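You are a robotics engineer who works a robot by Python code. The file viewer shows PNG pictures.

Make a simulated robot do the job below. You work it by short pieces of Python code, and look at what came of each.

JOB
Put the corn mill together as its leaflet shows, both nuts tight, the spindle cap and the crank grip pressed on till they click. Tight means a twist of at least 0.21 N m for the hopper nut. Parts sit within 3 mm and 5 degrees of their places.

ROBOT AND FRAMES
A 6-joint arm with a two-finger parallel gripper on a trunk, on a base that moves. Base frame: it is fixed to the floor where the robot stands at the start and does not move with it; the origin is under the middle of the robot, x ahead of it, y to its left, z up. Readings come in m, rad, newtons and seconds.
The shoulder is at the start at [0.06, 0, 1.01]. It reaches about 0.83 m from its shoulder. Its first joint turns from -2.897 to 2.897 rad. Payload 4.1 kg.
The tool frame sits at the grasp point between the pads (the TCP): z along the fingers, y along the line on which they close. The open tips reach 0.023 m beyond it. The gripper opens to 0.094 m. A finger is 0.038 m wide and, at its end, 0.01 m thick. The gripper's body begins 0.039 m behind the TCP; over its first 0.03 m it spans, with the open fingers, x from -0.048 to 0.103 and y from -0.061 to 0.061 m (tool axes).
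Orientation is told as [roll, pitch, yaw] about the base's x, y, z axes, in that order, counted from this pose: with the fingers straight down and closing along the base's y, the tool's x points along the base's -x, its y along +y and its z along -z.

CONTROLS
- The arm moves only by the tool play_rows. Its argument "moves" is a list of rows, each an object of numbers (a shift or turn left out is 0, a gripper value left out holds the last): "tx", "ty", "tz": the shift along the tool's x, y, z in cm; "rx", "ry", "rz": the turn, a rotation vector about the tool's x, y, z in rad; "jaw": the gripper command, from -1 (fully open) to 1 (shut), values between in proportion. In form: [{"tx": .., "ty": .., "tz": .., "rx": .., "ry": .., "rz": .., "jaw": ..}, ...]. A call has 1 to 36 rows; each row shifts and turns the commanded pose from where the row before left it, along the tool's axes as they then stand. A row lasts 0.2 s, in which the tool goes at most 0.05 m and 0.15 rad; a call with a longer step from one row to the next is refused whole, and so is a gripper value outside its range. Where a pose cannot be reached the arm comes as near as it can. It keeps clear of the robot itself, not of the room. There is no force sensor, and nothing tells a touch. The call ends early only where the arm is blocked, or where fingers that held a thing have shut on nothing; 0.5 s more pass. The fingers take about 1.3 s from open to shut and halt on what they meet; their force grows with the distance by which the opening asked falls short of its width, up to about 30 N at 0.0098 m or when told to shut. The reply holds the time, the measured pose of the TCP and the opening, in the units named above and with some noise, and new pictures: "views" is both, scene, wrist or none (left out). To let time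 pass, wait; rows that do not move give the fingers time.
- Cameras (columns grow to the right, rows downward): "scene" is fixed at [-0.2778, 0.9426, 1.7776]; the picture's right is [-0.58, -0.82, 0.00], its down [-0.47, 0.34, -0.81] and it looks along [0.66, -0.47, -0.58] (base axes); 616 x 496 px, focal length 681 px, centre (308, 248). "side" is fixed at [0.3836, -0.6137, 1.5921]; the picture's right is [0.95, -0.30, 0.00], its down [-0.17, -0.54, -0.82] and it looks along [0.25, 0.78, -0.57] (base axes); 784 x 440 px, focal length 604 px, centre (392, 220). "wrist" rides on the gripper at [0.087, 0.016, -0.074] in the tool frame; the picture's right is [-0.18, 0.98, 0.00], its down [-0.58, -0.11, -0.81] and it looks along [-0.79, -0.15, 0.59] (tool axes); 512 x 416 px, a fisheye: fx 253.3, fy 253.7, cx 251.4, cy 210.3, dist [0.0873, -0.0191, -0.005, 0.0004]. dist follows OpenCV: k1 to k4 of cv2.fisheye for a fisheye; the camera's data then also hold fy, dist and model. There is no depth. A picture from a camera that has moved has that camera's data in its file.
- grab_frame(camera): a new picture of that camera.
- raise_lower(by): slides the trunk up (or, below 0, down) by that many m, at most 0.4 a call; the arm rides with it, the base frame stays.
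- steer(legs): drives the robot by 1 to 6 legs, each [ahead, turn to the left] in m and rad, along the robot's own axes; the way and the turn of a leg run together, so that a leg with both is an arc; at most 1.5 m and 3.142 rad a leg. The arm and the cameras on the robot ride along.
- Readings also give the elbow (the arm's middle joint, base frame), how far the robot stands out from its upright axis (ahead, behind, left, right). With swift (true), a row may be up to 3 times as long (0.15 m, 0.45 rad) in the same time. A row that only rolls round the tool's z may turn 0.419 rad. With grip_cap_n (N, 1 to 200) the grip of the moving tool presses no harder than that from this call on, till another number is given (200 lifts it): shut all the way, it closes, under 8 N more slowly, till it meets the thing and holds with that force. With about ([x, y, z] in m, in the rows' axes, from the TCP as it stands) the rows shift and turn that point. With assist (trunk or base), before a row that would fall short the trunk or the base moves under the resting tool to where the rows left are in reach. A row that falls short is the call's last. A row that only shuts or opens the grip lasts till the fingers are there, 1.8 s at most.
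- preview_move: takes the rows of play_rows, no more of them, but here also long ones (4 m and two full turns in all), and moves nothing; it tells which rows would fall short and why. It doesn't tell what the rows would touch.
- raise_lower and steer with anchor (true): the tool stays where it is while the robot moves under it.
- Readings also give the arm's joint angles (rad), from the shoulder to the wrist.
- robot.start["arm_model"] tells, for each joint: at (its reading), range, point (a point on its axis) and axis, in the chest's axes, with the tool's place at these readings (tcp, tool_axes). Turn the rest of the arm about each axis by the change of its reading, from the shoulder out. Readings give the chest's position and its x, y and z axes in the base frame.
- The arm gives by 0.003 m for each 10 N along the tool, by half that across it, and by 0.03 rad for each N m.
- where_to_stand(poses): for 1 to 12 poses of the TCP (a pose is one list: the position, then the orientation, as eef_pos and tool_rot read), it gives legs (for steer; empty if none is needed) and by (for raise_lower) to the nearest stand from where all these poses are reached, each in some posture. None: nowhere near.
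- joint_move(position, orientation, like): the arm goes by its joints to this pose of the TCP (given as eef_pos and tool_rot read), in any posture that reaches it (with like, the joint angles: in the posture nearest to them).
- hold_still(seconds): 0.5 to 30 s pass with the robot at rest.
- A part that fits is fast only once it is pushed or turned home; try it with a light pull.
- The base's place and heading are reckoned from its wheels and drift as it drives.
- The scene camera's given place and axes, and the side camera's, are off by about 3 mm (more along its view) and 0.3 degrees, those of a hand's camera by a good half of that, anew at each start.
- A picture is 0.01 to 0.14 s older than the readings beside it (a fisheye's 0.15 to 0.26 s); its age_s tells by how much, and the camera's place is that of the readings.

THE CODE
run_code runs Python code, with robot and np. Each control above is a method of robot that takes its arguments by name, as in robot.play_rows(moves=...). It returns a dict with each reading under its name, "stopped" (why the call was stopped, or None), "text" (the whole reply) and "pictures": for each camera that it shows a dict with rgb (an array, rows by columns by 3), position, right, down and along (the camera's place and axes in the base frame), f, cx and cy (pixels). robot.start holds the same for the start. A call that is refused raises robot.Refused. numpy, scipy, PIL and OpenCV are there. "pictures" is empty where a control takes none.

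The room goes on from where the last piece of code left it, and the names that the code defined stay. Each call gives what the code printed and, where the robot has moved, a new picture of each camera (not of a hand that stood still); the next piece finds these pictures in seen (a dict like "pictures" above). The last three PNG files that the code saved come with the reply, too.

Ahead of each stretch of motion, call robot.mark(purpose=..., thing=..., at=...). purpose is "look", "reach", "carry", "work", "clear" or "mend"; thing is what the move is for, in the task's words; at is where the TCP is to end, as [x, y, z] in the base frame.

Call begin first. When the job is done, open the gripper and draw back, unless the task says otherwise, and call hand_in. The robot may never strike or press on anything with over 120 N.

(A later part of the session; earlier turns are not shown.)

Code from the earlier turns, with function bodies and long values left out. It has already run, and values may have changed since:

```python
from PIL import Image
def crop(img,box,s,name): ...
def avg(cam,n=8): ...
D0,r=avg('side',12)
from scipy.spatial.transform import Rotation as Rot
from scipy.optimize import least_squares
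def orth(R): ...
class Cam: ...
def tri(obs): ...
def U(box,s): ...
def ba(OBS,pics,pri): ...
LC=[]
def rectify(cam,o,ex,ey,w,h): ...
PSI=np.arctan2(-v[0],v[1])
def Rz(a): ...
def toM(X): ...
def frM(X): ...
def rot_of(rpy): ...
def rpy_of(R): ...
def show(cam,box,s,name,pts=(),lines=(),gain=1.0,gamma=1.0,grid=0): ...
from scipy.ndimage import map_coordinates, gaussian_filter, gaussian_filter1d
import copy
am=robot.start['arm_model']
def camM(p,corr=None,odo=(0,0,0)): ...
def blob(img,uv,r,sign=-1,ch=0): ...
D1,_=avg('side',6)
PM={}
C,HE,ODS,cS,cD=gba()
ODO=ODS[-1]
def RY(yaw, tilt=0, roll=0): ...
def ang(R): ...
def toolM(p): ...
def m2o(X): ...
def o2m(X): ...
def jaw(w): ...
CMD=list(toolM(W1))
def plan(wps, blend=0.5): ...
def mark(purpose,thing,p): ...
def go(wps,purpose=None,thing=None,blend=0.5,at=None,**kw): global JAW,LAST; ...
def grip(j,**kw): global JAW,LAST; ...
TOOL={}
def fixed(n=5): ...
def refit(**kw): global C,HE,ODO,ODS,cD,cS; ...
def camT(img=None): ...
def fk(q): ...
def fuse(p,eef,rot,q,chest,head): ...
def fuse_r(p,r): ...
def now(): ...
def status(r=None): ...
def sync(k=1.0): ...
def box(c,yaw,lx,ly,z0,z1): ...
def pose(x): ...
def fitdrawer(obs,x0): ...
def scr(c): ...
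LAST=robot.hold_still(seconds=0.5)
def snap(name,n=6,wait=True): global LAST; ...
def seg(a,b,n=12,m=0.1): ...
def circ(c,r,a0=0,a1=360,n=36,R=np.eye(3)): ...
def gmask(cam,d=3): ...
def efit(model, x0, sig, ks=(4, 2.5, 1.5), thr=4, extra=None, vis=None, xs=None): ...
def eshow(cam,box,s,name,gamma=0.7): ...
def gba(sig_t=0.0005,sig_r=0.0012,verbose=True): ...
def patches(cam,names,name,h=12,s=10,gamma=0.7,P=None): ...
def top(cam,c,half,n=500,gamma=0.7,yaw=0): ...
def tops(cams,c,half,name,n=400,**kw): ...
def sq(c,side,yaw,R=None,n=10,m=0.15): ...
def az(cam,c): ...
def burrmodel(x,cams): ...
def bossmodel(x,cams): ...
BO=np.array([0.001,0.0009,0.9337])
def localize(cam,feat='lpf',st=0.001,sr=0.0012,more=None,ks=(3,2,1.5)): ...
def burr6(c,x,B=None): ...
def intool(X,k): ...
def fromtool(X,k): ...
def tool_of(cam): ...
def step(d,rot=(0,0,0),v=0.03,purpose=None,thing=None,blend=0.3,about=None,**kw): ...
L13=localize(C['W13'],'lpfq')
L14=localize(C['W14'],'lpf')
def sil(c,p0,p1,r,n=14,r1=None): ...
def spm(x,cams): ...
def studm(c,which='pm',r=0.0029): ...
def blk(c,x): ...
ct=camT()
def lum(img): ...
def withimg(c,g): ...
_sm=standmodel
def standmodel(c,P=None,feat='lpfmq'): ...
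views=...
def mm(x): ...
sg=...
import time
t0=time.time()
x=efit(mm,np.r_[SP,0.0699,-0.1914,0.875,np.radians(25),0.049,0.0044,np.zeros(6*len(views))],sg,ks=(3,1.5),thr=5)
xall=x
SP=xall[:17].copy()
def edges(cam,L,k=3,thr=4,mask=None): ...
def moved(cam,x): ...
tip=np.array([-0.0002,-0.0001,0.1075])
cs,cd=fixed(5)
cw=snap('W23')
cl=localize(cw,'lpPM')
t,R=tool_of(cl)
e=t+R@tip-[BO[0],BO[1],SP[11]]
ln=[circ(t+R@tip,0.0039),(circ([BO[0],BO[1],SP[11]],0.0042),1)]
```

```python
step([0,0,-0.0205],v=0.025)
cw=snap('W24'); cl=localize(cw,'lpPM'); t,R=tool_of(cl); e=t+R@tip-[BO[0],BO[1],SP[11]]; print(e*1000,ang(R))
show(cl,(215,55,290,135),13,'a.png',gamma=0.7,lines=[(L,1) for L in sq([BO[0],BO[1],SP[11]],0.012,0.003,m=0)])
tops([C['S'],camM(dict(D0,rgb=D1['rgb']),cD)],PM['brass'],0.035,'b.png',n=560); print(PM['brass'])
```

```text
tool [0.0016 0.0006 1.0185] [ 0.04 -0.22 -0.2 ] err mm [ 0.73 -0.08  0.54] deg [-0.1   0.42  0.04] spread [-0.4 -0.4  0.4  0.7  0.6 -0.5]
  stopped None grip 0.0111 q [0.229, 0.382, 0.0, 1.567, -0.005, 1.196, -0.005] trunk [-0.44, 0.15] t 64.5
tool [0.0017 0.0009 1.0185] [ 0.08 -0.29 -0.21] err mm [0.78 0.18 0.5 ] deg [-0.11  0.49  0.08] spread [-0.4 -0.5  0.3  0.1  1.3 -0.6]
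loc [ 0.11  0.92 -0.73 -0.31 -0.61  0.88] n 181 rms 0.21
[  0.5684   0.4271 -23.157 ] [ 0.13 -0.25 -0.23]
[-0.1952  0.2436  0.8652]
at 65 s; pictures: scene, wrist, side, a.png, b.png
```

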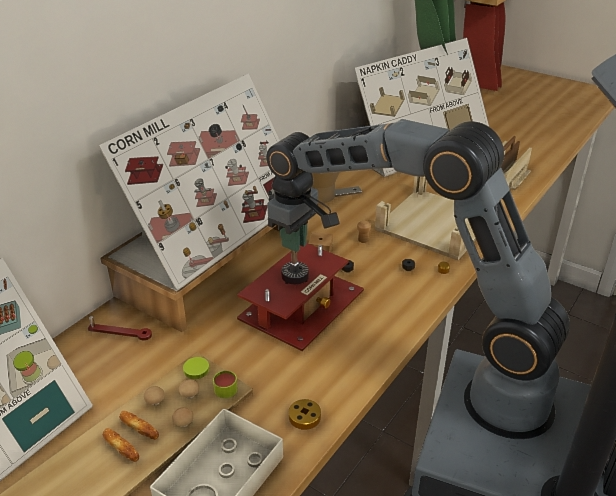

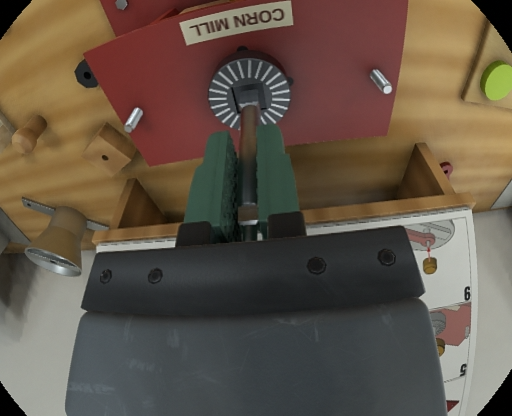

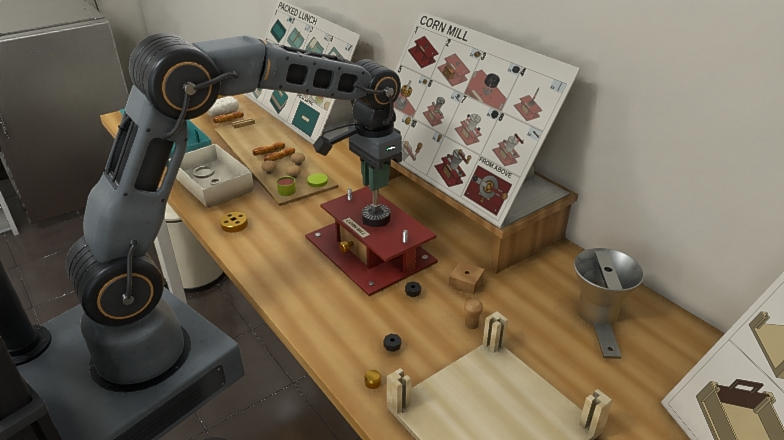

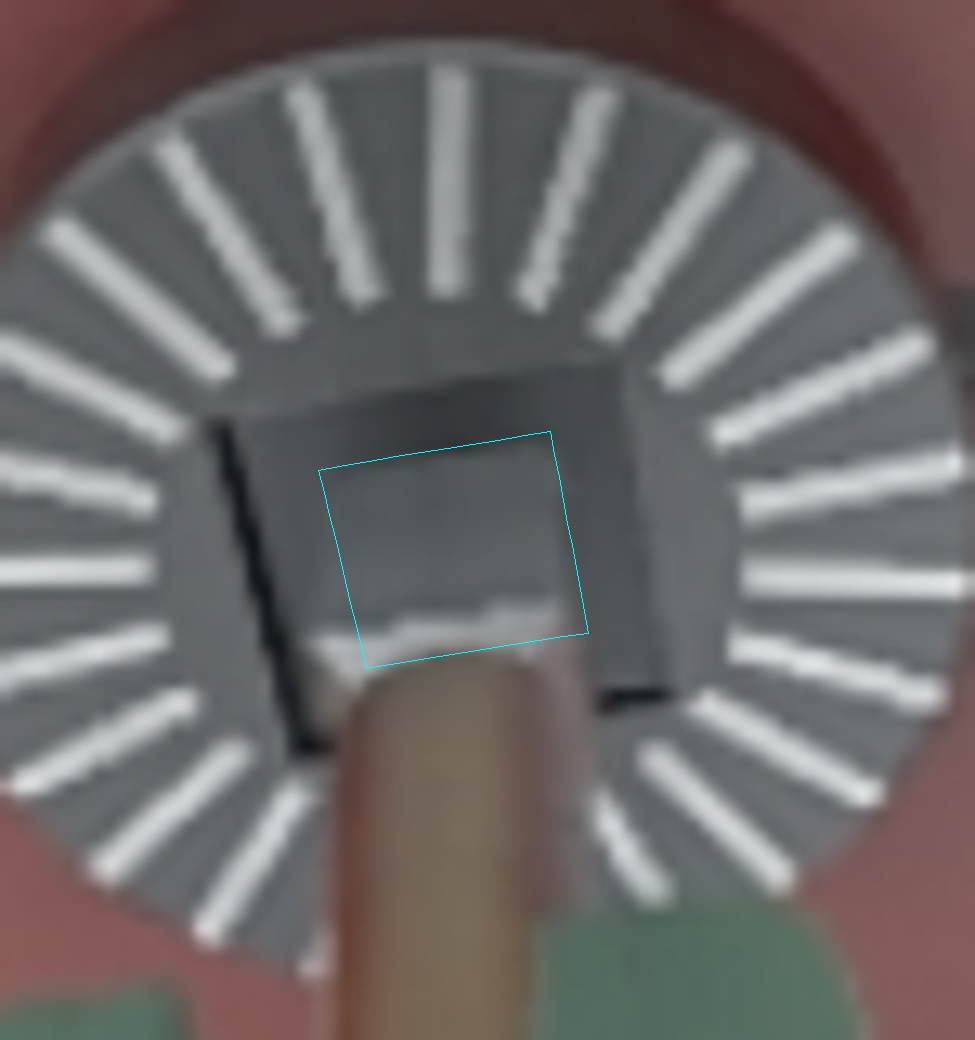

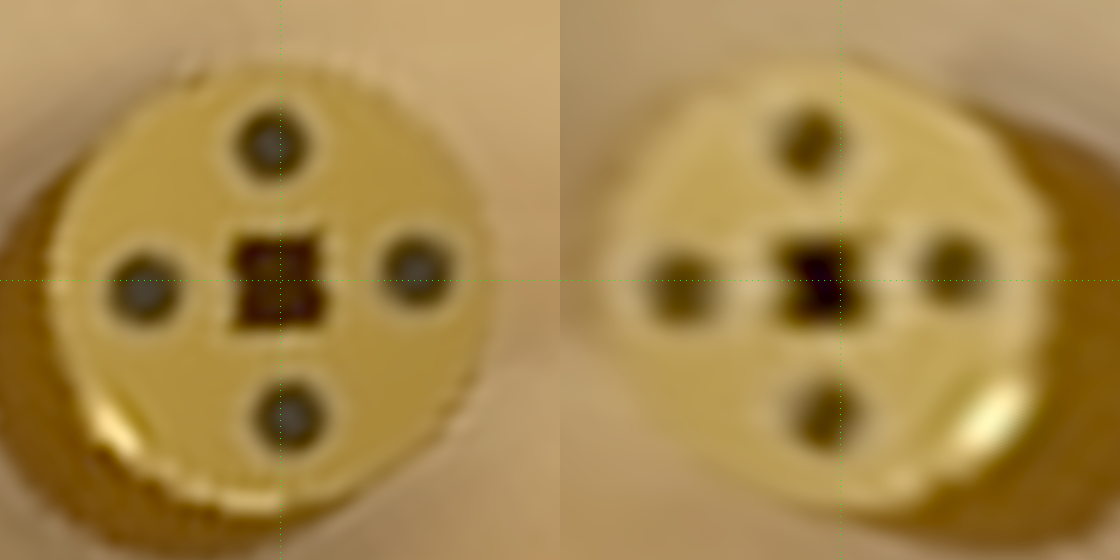

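```python
mark('clear','spindle',CMD[0]+[0,0,0.065]); grip(jaw(0.04))
cw=snap('W25'); L25=localize(cw,'lpPM'); cs,cd=fixed(5)
ax=[seg([BO[0],BO[1],0.9335],[BO[0],BO[1],1.049],20,0)]
show(L25,(205,70,295,250),6,'a.png',gamma=0.7,lines=ax+[(L,1) for L in sq([BO[0],BO[1],1.0375],0.008,0.003,m=0)+sq([BO[0],BO[1],0.9525],0.012,0.003,m=0)])
show(cd,(350,150,405,230),12,'b.png',gamma=0.7,lines=ax)
print('body edge',ct.onz(np.array([250,239.5]),-0.039))
def pv(wps):
    rows=[];p0,Ra=CMD
    for p,R in wps:
        p=np.array(p,float); rows.append(dict(zip(['tx','ty','tz','rx','ry','rz'],map(float,np.r_[Ra.T@(p-p0)*100,Rot.from_matrix(Ra.T@R).as_rotvec()])))); p0,Ra=p,R
    return robot.preview_move(moves=rows)['text']
def ik(p,R,q0=None,base=None,zs=None):
    ax_=np.array(LAST['chest axes']); hd=np.arctan2(ax_[0,1],ax_[0,0])-PSI+ODO[2]; ch=o2m(LAST['chest position'])
    if base is not None: ch=np.array([base[0],base[1],ch[2]]); hd=np.radians(base[2])
    if zs: ch[2]=zs
    q0=np.array(LAST['joint angles'] if q0 is None else q0); I=[0,1,3,4,5,6]
    def f(x):
        q=np.zeros(7);q[I]=x; a,B=fk(q); return np.r_[Rz(hd)@a+ch-p,0.2*Rot.from_matrix(Rz(hd)@B@R.T).as_rotvec()]
    rg=np.array(am['range'])[I]; s=least_squares(f,np.clip(q0[I],rg[:,0]+.01,rg[:,1]-.01),bounds=(rg[:,0],rg[:,1])); q=np.zeros(7);q[I]=s.x; return q.round(2),round(float(np.linalg.norm(s.fun)),4)
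for yw in (-90,-135):
    W_=[([0,0,1.085],RY(0)),([-0.195,0.24,0.93],RY(yw+4,-52)),([-0.195,0.24,0.882],RY(yw+4,-52)),([-0.15,0.2,1.09],RY(yw+4,-52)),([0,0,1.09],RY(yw,-52)),([0,0,0.967],RY(yw,-52))]
    print(pv(W_)); q=None
    for p,R in W_: q,er=ik(p,R,q); print(q,er)
```

```text
tool [0.0033 0.0003 1.0171] [0.13 0.13 0.03] err mm [ 2.36 -0.35 -0.88] deg [0.13 0.07 0.13] spread [-1.9 -0.2 -0.3 -0.7 -0.1 -0.2]
  stopped None grip 0.0401 q [0.232, 0.38, 0.0, 1.573, 0.0, 1.185, -0.01] trunk [-0.44, 0.15] t 65.7
tool [0.0031 0.0003 1.017 ] [0.13 0.12 0.03] err mm [ 2.15 -0.41 -0.96] deg [0.13 0.08 0.13] spread [-1.9 -0.2 -0.2 -1.  -0.2 -0.5]
loc [-0.74  0.63 -0.33  0.53 -0.75 -0.05] n 176 rms 0.2
body edge [ 0.0257  0.0047 -0.039 ]
every row is in reach
[ 0.23  0.33  0.    1.44 -0.    1.37 -0.01] 0.0
[-0.1   0.2   0.    2.39  1.38  0.89  0.7 ] 0.0
[-0.1   0.36  0.    2.4   1.51  0.87  0.5 ] 0.0
[ 0.06 -0.04  0.    2.1   0.99  1.21  1.23] 0.0
[0.52 0.44 0.   1.47 0.85 1.58 1.12] 0.0
[0.52 0.59 0.   1.62 0.87 1.38 0.89] 0.0
would fall short: row 2, 3, 4 (row 2: joint 3 at its end (1 is at the shoulder); short by 0.037 m and 0.262 rad; another posture of the arm reaches the last pose; with assist the robot looks for a place from which the rows are in reach)
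[ 0.23  0.33  0.    1.44 -0.    1.37 -0.01] 0.0
[-0.38  0.04  0.    2.57  2.5   0.36  0.44] 0.0211
[-0.37  0.24  0.    2.57  2.71  0.54  0.2 ] 0.0233
[-0.15 -0.34  0.    2.37  0.99  0.46  1.89] 0.0
[0.49 0.11 0.   1.92 1.06 0.9  1.47] 0.0
[0.49 0.31 0.   2.07 1.37 0.78 1.03] 0.0
at 66 s; pictures: scene, wrist, side, a.png, b.png
```

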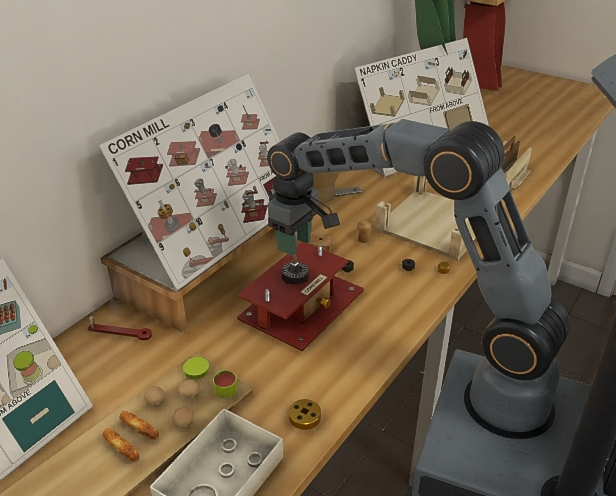

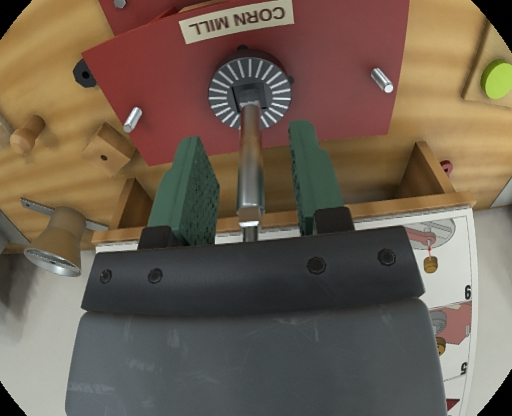

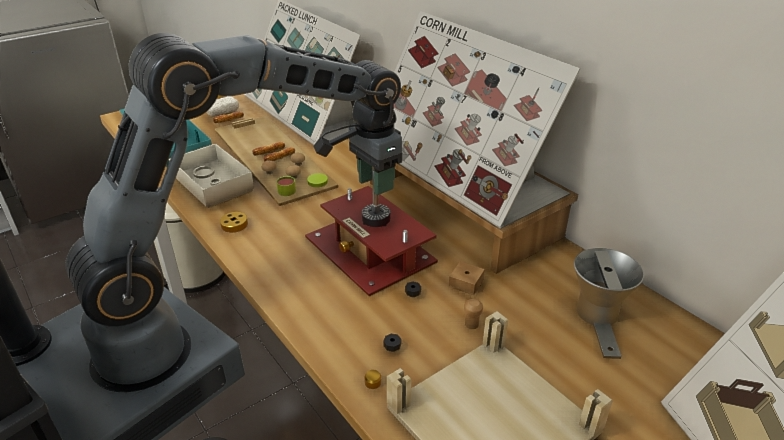

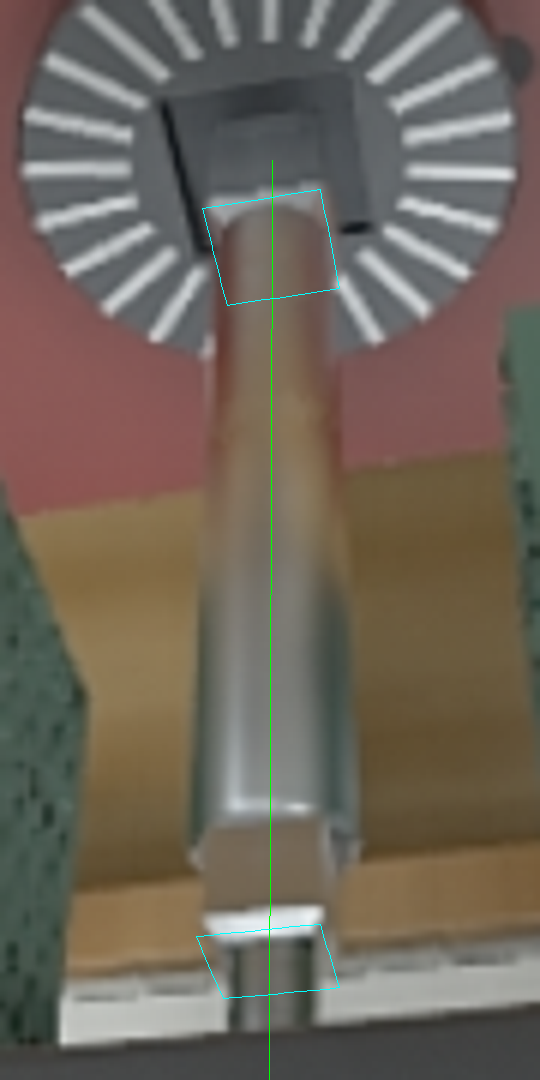

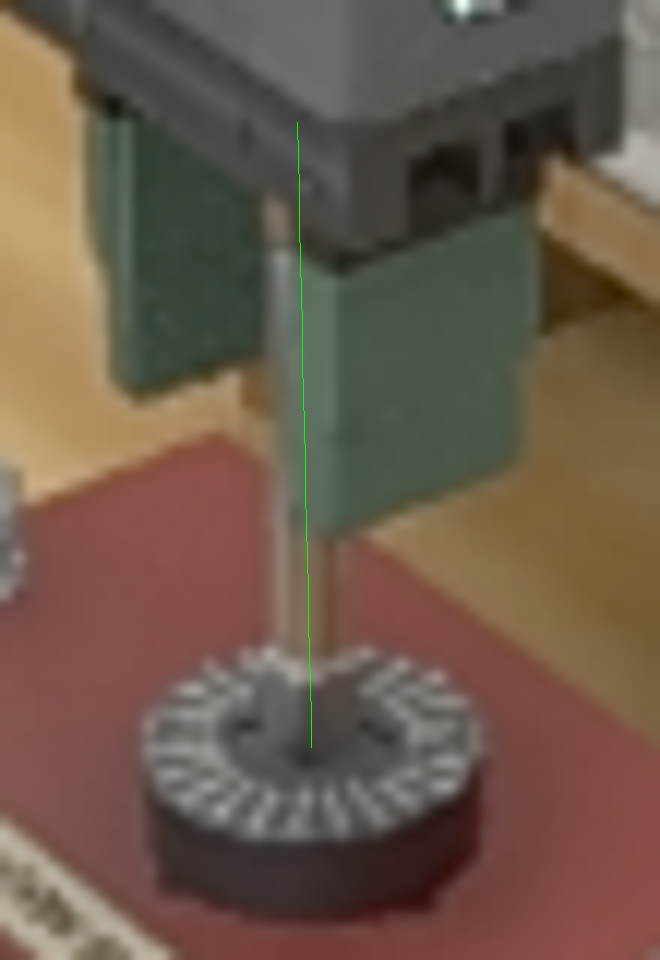

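```python
G=np.array([-0.0202,-0.0004,0.0214]); TZ=0.8492
Rb=RY(-86,-52); pb=np.array([-0.1952,0.2445,TZ+0.0015])-Rb@G
print(pb)
go([(CMD[0]+[0,0,0.075],None,0.12),([-0.12,0.12,1.06],RY(-50,-28),0.2,jaw(0.076)),(pb+[0,0,0.075],Rb,0.2),(pb+[0,0,0.035],Rb,0.1)],'reach','brass upper burr',at=pb)
cw=snap('W26'); cs,cd=fixed(3)
tops([cw],[-0.1952,0.2445,0.865],0.04,'a.png',n=800)
```

```text
[-0.1945  0.2401  0.8798]
tool [-0.1937  0.2394  0.9149] [-86.44 -52.13  -0.49] err mm [ 0.81 -0.71  0.11] deg [ 0.11  0.31 -0.05] spread [ 0.6 -0.1 -0.4 -0.   0.5 -0.9]
  stopped None grip 0.0763 q [-0.096, 0.255, 0.0, 2.393, 1.412, 0.887, 0.642] trunk [-0.44, 0.15] t 70.7
tool [-0.1937  0.2394  0.9147] [-86.43 -52.12  -0.49] err mm [ 0.76 -0.7  -0.1 ] deg [ 0.1   0.31 -0.05] spread [ 0.6 -0.1 -0.3  0.2  0.5 -0.6]
at 71 s; pictures: scene, wrist, side, a.png
```

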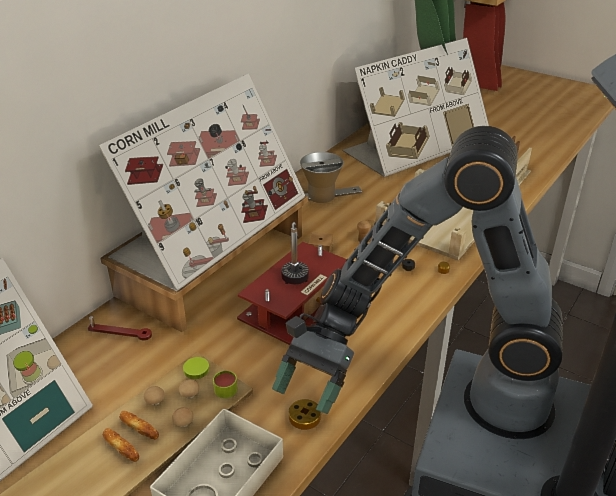

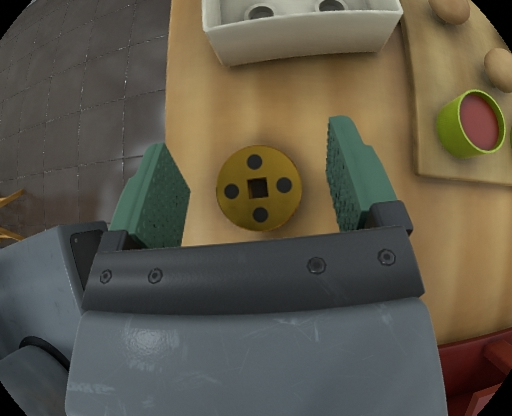

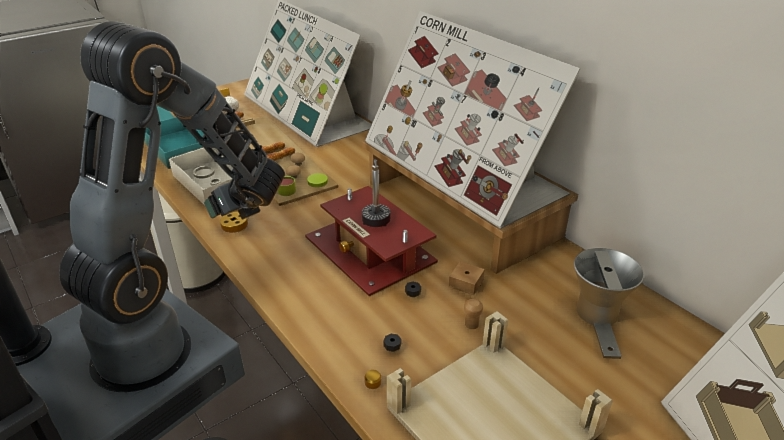

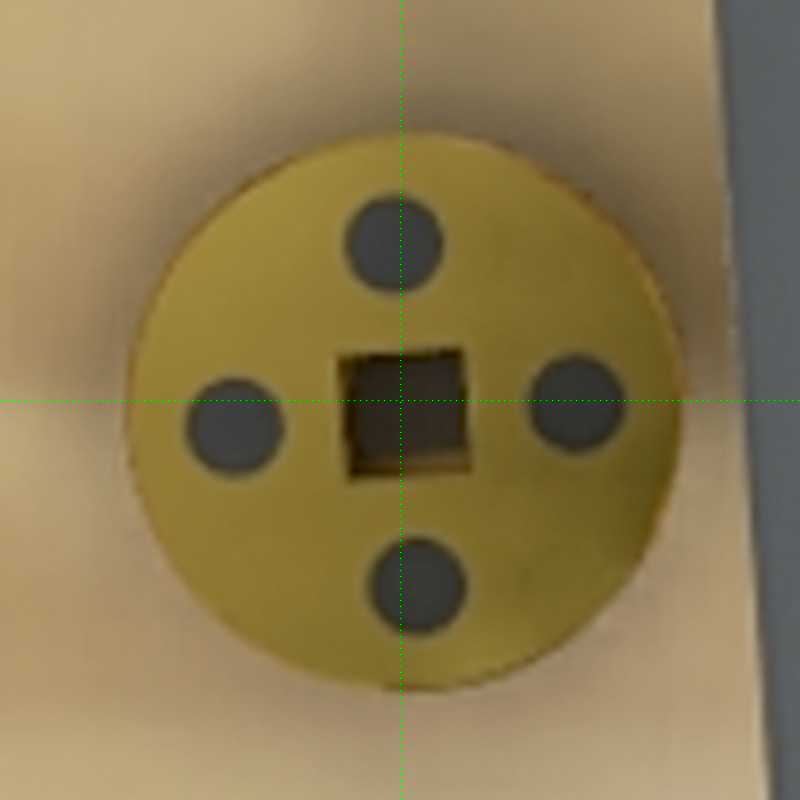

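```python
BR=np.array([0.028,0.0126,0.017,0.005])
def brass6(c,x,B=None,outer=True,hole=True):
    B=BR if B is None else B; R=Rot.from_rotvec([x[4],x[5],0]).as_matrix(); A=R@Rz(x[3])
    o=[(c,circ(x[:3]+A@np.array(v)*B[2]+R[:,2]*0.0003,B[3],n=24,R=R)) for v in ([1,0,0],[0,1,0],[-1,0,0],[0,-1,0])]
    if outer: o+=[(c,circ(x[:3]-R[:,2]*0.001,B[0],n=72,R=R))]
    if hole: o+=[(c,L) for L in sq(x[:3],B[1],x[3],R,n=10)]
    return o
x=efit(lambda x:brass6(cw,np.r_[x[:4],0,0],x[4:8]),np.r_[-0.1967,0.244,0.865,np.radians(4),BR],[.002,.002,.002,.05,.00005,.001,.001,.001],ks=(3,2,1.5)); print(x*1000,np.degrees(x[3]),efit.info['rms'],efit.info['sd']*1000)
BR=x[4:8]; xbr=x[:4]
x=efit(lambda x:brass6(cs,np.r_[x,0,0],outer=False,hole=False)+brass6(camM(dict(D0,rgb=D1['rgb']),cD),np.r_[x,0,0],outer=False,hole=False),xbr,[.002,.002,.002,.05],ks=(1.5,1.2)); print(x*1000)
x=efit(lambda x:sum([sil(c,[x[0],x[1],0.956],[x[2],x[3],1.027],x[4],24) for c in (cs,cd)],[]),[*BO[:2],*BO[:2],.006],[.002]*4+[.001],ks=(1.5,1.2),thr=3); print(x*1000,efit.info['sd']*1000)
```

```text
[-196.648   243.9061  865.5472   68.4801   28.0021   12.5724   17.0531    4.9035] 3.923621357993917 0.2278830855407784 [0.0578 0.0377 0.3908 2.244  0.0494 0.0957 0.0567 0.03  ]
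[-196.1155  244.359   866.2437   64.5457]
[ 0.6258  1.658   2.2897 -1.604   5.6334] [0.2904 0.3902 0.2633 0.357  0.1132]
at 71 s; pictures: none, as the robot has not moved
```

```python
sync(0.7); Rb=RY(-86.1,-52); pb=np.array([xbr[0],xbr[1],TZ+0.0015])-Rb@G
go([(pb,Rb,0.05)],'reach','brass upper burr')
cw=snap('W27'); cs,cd=fixed(4)
x=efit(lambda x:brass6(cw,np.r_[x,0,0]),xbr,[.002,.002,.002,.05],ks=(3,2,1.5)); print(x*1000,'G',fromtool(G,'W27')*1000)
grip(1); cw=snap('W28')
x=efit(lambda x:brass6(cw,np.r_[x,0,0]),xbr,[.002,.002,.002,.05],ks=(3,2,1.5)); print(x*1000,intool(x[:3],'W28')*1000); xbr2=x
show(cs,(270,365,350,440),12,'a.png',gamma=0.7)
show(cd,(355,145,400,230),12,'b.png',gamma=0.7,lines=ax); show(cs,(272,212,317,290),12,'c.png',gamma=0.7,lines=ax)
```

```text
tool [-0.1966  0.2406  0.8803] [-85.87 -52.02   0.18] err mm [-0.66  1.09  0.51] deg [ 0.02 -0.11  0.08] spread [ 1.4 -0.1 -0.5  1.3 -0.3 -0.9]
  stopped None grip 0.0763 q [-0.101, 0.363, 0.0, 2.402, 1.518, 0.869, 0.482] trunk [-0.44, 0.15] t 72.7
tool [-0.1967  0.2406  0.8805] [-85.82 -52.01   0.23] err mm [-0.75  1.11  0.66] deg [ 0.02 -0.14  0.09] spread [ 1.4 -0.1 -0.5  1.3 -0.3 -1.1]
[-197.2188  244.5718  866.0241   68.5982] G [-197.3354  245.0282  851.358 ]
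tool [-0.1967  0.2408  0.8804] [-85.83 -51.97   0.25] err mm [-0.74  1.27  0.6 ] deg [-0.02 -0.15  0.08] spread [ 1.3 -0.  -0.5  0.8 -0.1 -1.3]
  stopped None grip 0.0548 q [-0.103, 0.363, 0.0, 2.402, 1.518, 0.867, 0.482] trunk [-0.44, 0.15] t 74.5
tool [-0.1967  0.2408  0.8804] [-85.83 -51.97   0.25] err mm [-0.74  1.27  0.6 ] deg [-0.02 -0.15  0.07] spread [ 1.3 -0.  -0.5  0.8 -0.1 -1.3]
[-197.3473  244.548   866.2811   68.3188] [-8.7745 -0.4323 11.6807]
at 75 s; pictures: scene, wrist, side, a.png, b.png, c.png
```

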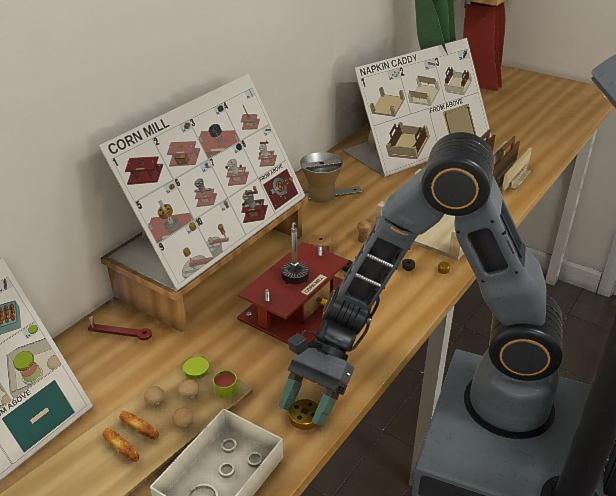

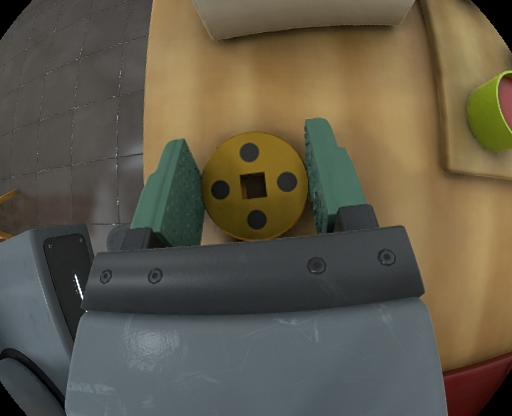

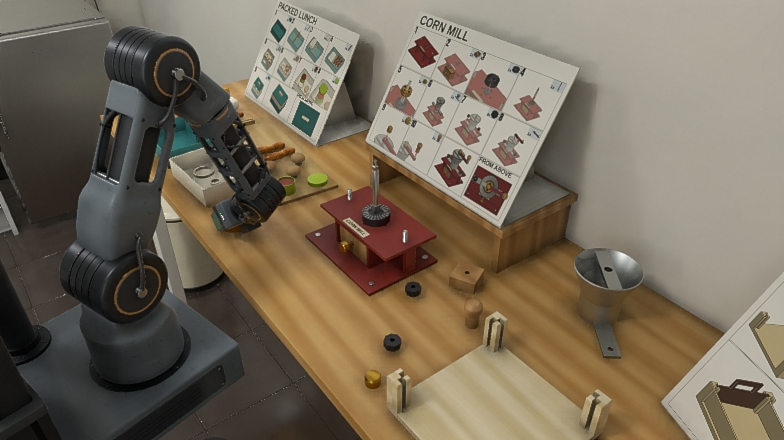

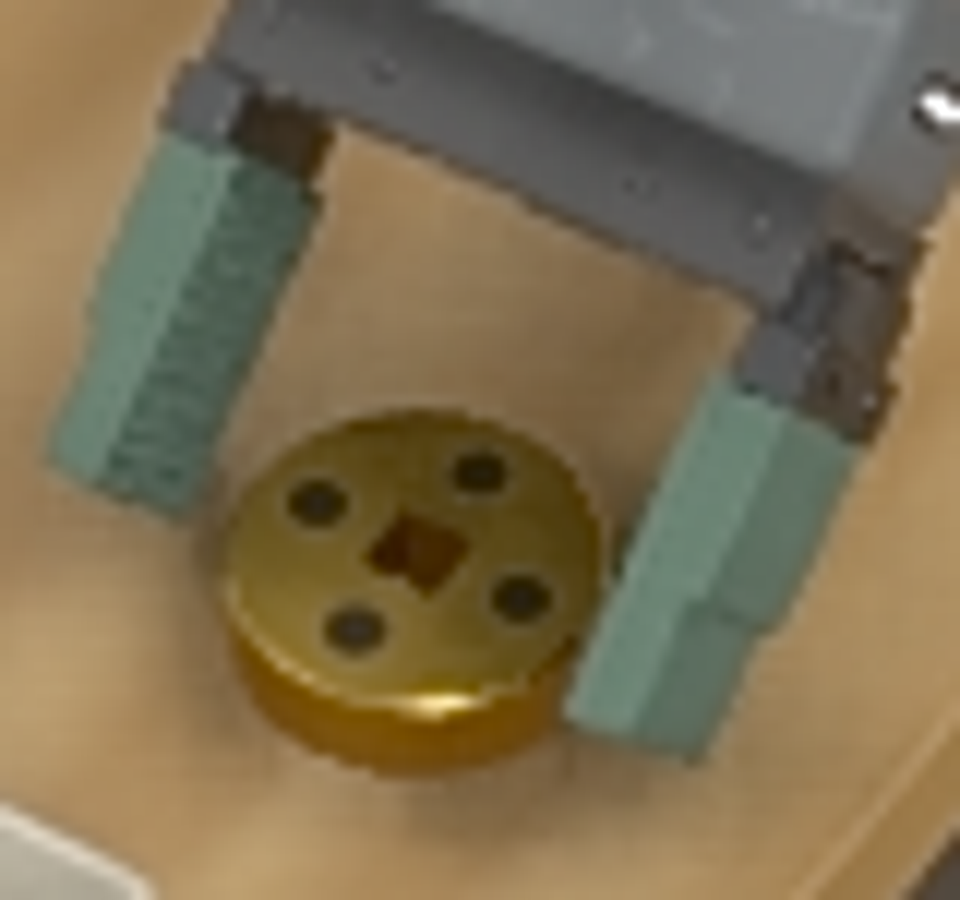

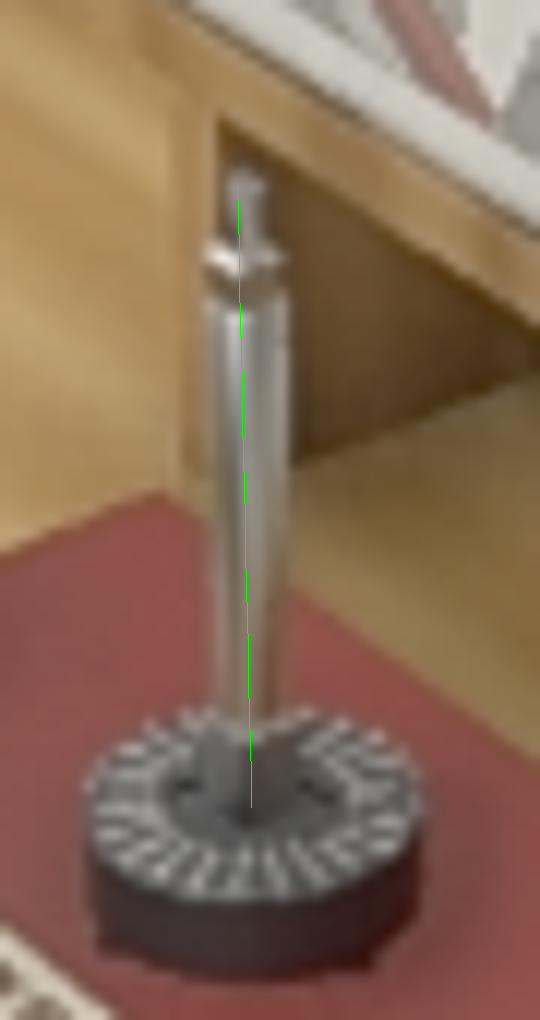

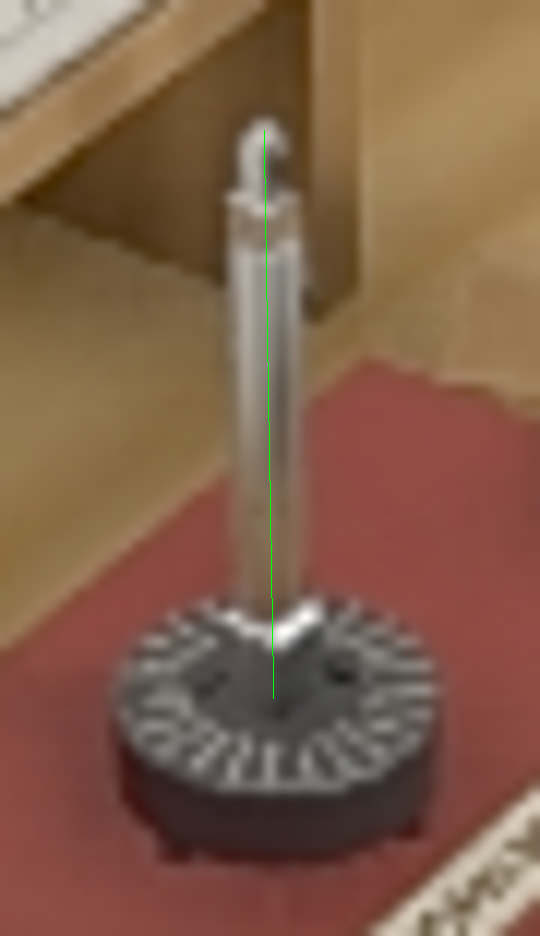

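```python
step([0,0,0.012],v=0.04,purpose='carry',thing='brass upper burr',at=[0,0,0.967])
cw=snap('W29'); bt=intool(xbr2[:3],'W28')
x=efit(lambda x:brass6(cw,x),np.r_[fromtool(bt,'W29'),xbr2[3],0,0],[.002,.002,.002,.05,.05,.05],ks=(3,2,1.5)); print(intool(x[:3],'W29')*1000,np.degrees(x[3:]),efit.info['rms'],LAST['grip_width'])
print(np.abs(C['W29'].img[160:215,225:285]/C['W29'].img[160:215,225:285].mean()-C['W28'].img[160:215,225:285]/C['W28'].img[160:215,225:285].mean()).mean())
```

```text
tool [-0.1957  0.2393  0.8921] [-85.76 -51.9    0.26] err mm [ 0.29 -0.19  0.36] deg [-0.08 -0.17  0.14] spread [-0.2 -0.7  0.2 -0.5  0.8  0.1]
  stopped None grip 0.0548 q [-0.101, 0.321, 0.0, 2.402, 1.48, 0.871, 0.538] trunk [-0.44, 0.15] t 75.9
tool [-0.1954  0.2396  0.892 ] [-85.75 -51.95   0.37] err mm [0.55 0.07 0.23] deg [-0.03 -0.23  0.06] spread [-0.1 -0.6  0.2 -0.4  0.9  0.4]
[-8.5837 -0.4057 11.5088] [ 3.8267  0.6197 -0.695 ] 0.1818719060819774 0.0548
0.039530065
at 76 s; pictures: scene, wrist, side
```

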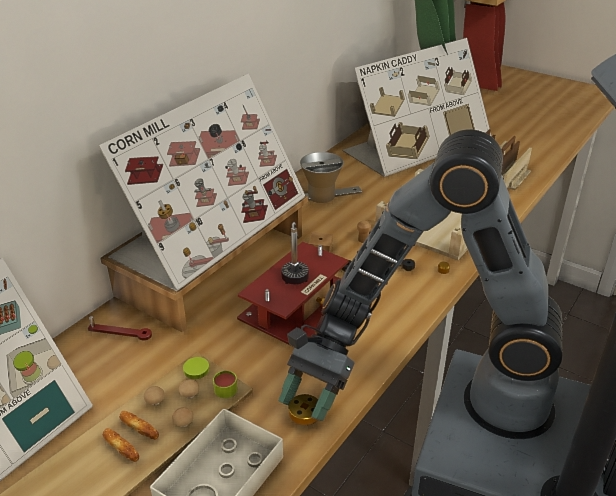

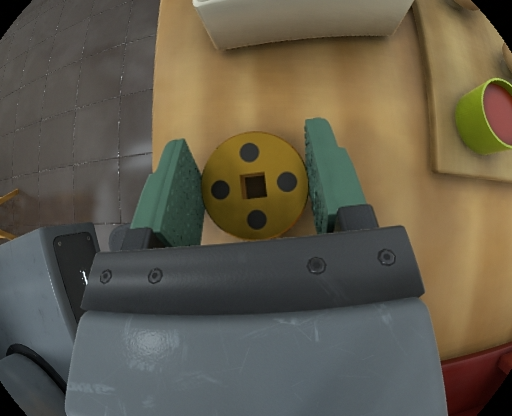

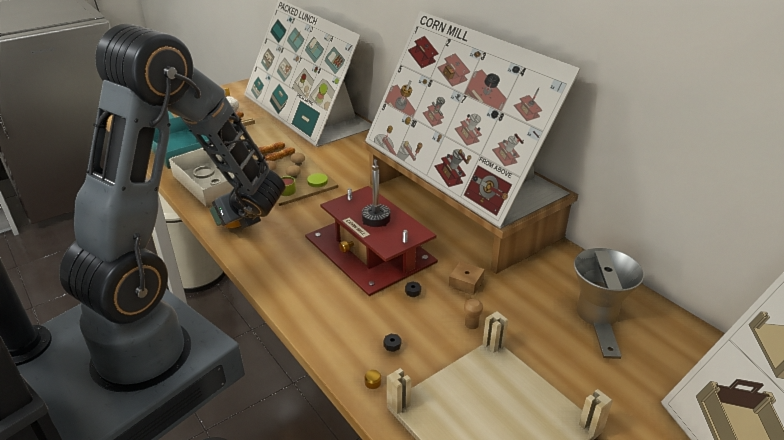

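```python
upT=TOOL['W28'][1].T@np.array([0,0,1.]); AT=TOOL['W28'][1].T@Rz(xbr2[3])  # burr axes in tool
bt=np.array([-0.00868,-0.00042,0.0116]); bb=bt-0.0163*upT
Rb=Rz(0.003)@AT.T; print(ang(Rb))
pt=np.array([BO[0],BO[1],1.062])-Rb@bb
go([([-0.192,0.22,0.97],None,0.12),([-0.11,0.085,pt[2]+0.004],Rb,0.14),(pt,Rb,0.12)],'carry','brass upper burr',at=[0,0,0.967],blend=0.7)
cw=snap('W30'); cs,cd=fixed(4)
show(cw,(215,150,295,230),12,'a.png',gamma=0.7); show(cs,(252,170,342,290),9,'c.png',gamma=0.7,lines=ax)
cl=localize(cw,'p'); eshow(cw,(100,20,420,260),4,'b.png')
```

```text
[-89.57 -51.97   0.25]
tool [ 0.0012 -0.0016  1.0919] [-89.3  -51.98   0.3 ] err mm [-0.2   1.28 -0.37] deg [ 0.01 -0.03  0.24] spread [-1.1 -3.3  0.3 -0.1 -1.4 -0.1]
  stopped None grip 0.0548 q [0.522, 0.443, 0.0, 1.459, 0.852, 1.593, 1.121] trunk [-0.44, 0.15] t 80.9
tool [ 0.0011 -0.0015  1.0919] [-89.32 -51.99   0.27] err mm [-0.27  1.36 -0.34] deg [ 0.02 -0.01  0.23] spread [-1.1 -3.4  0.2 -0.5 -1.6 -0.3]
loc [-0.4  -0.39 -0.64 -0.28  0.1   0.1 ] n 37 rms 0.21
at 81 s; pictures: scene, wrist, side, a.png, c.png, b.png
```

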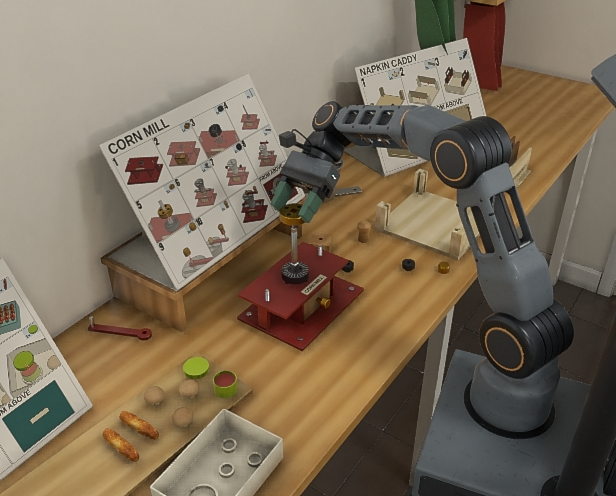

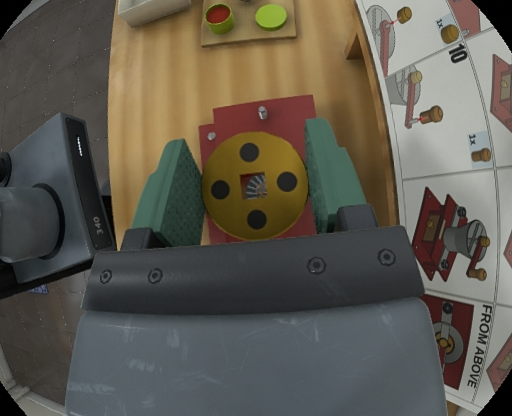

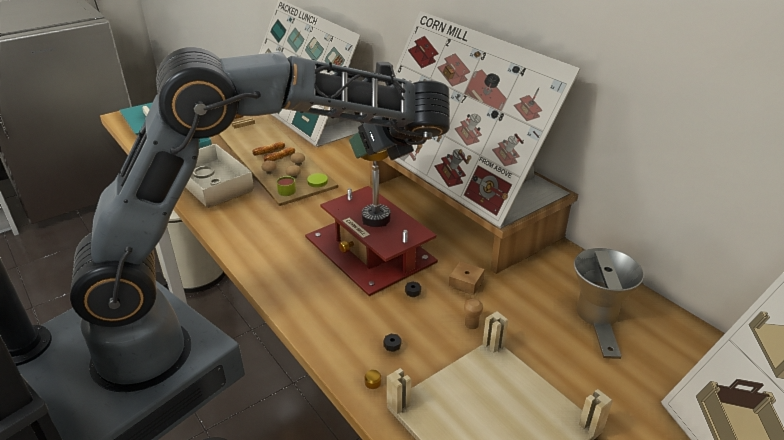

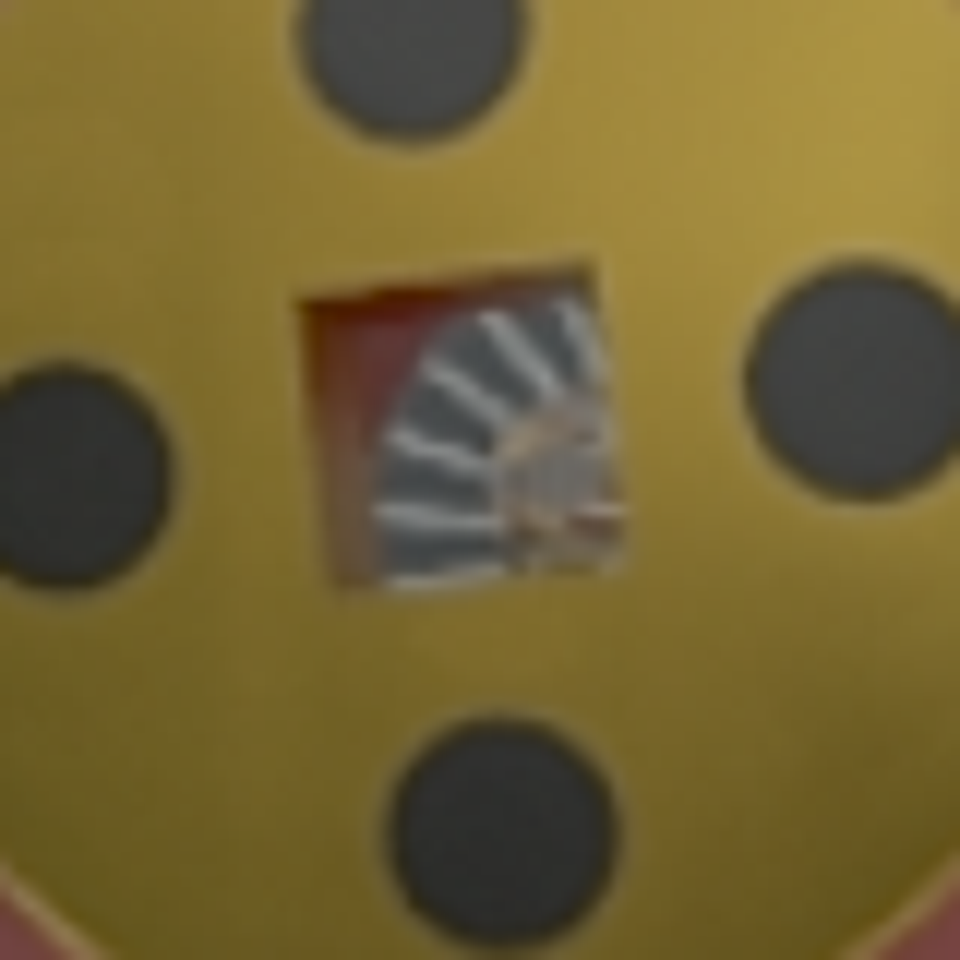

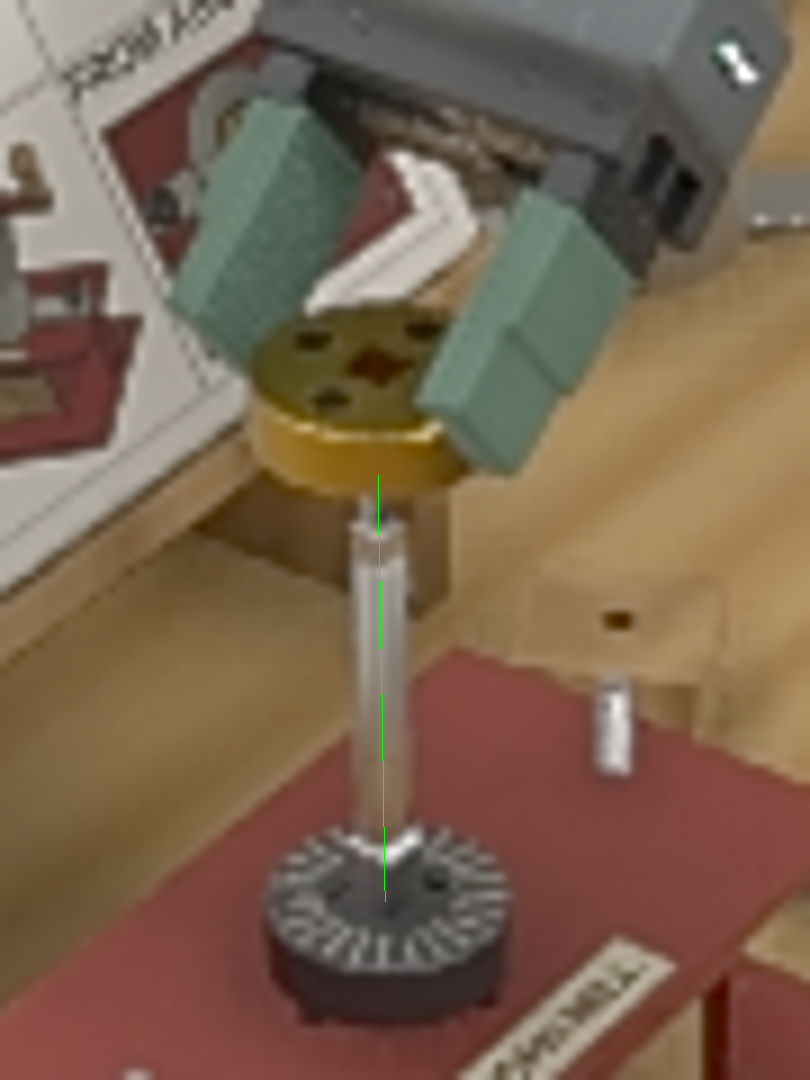

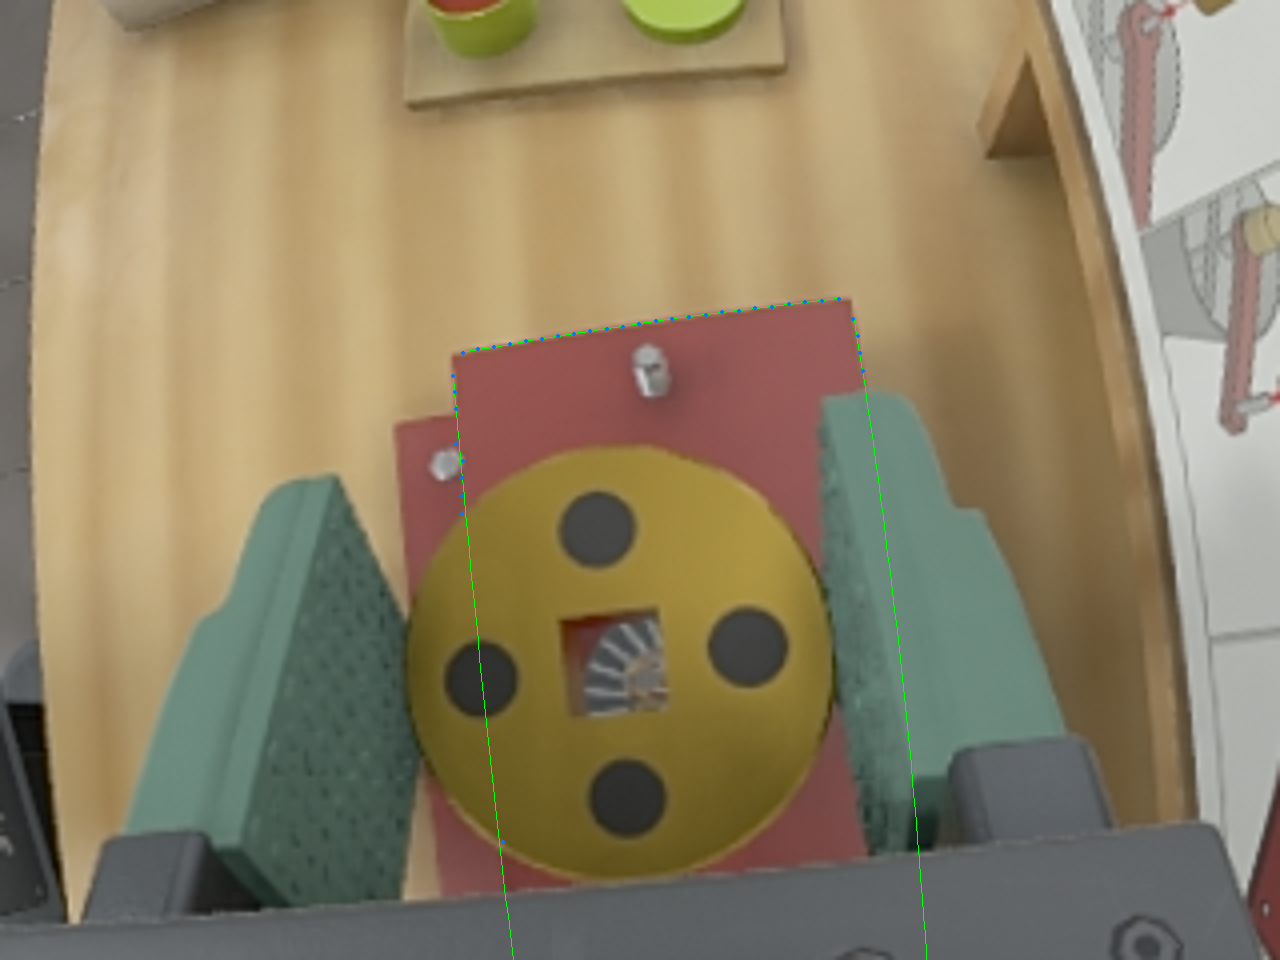

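```python
uh=U((215,150),12); t,R=tool_of(cl)
def brassfit(cl):
    t,R=tool_of(cl); x=efit(lambda x:brass6(cl,x,hole=False),np.r_[t+R@bt,0,0,0],[.002,.002,.002,.05,.01,.01],ks=(3,2,1.5)); print('in hand',(R.T@(x[:3]-t)-bt)*1000,'yaw,tilt',np.degrees(x[3:])); return x
x=brassfit(cl)
print('burr bottom',t+R@bb,'spindle top',cl.onz(uh(557,478),1.05))
LCM=[toM(p)+[0.001,0.001,0] for p in LC]
Image.fromarray(rectify(cl,LCM[0]+(LCM[3]-LCM[0])*0.55,(LCM[1]-LCM[0])/1400,(LCM[3]-LCM[0])/1000,1400,460)).save('a.png')
```

```text
in hand [-0.0339 -0.0183  0.0606] yaw,tilt [ 0.4204  0.0548 -0.1242]
burr bottom [0.0003 0.0018 1.061 ] spindle top [0.0016 0.0009 1.05  ]
at 81 s; pictures: a.png
```

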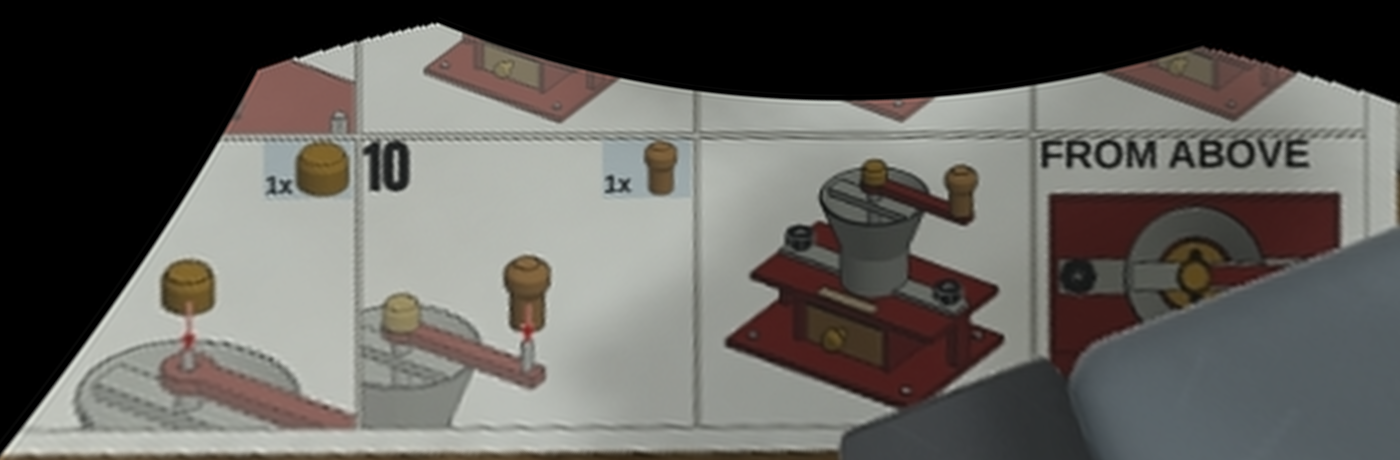

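```python
go([(CMD[0]+[0.0013,-0.0009,-0.008],None,0.03),(CMD[0]+[0.0013,-0.0009,-0.028],None,0.03)])
cw=snap('W31'); cl=localize(cw,'p'); x=brassfit(cl); t,R=tool_of(cl); print(t+R@bb)
show(cl,(215,150,295,230),12,'a.png',gamma=0.7,lines=[circ([x[0],x[1],1.05],0.0025)]+[(L,1) for L in sq([x[0],x[1],1.038],0.008,x[3],m=0)])
```

```text
tool [ 0.0024 -0.0024  1.0638] [-89.3  -52.03   0.31] err mm [-0.26  1.36 -0.5 ] deg [ 0.06 -0.04  0.22] spread [ 0.  -1.4  0.4  0.5 -0.5  0.1]
  stopped None grip 0.0548 q [0.522, 0.473, 0.0, 1.499, 0.852, 1.548, 1.068] trunk [-0.44, 0.15] t 83.2
tool [ 0.0024 -0.0024  1.0639] [-89.28 -52.01   0.36] err mm [-0.28  1.36 -0.36] deg [ 0.03 -0.07  0.2 ] spread [ 0.1 -1.4  0.2  0.4 -0.5 -0.1]
loc [-0.18 -0.55 -1.22 -0.28  0.02  0.4 ] n 40 rms 0.18
in hand [-0.0652 -0.0213  0.0739] yaw,tilt [0.4162 0.085  0.3375]
[0.0019 0.0008 1.0324]
at 84 s; pictures: scene, wrist, side, a.png
```

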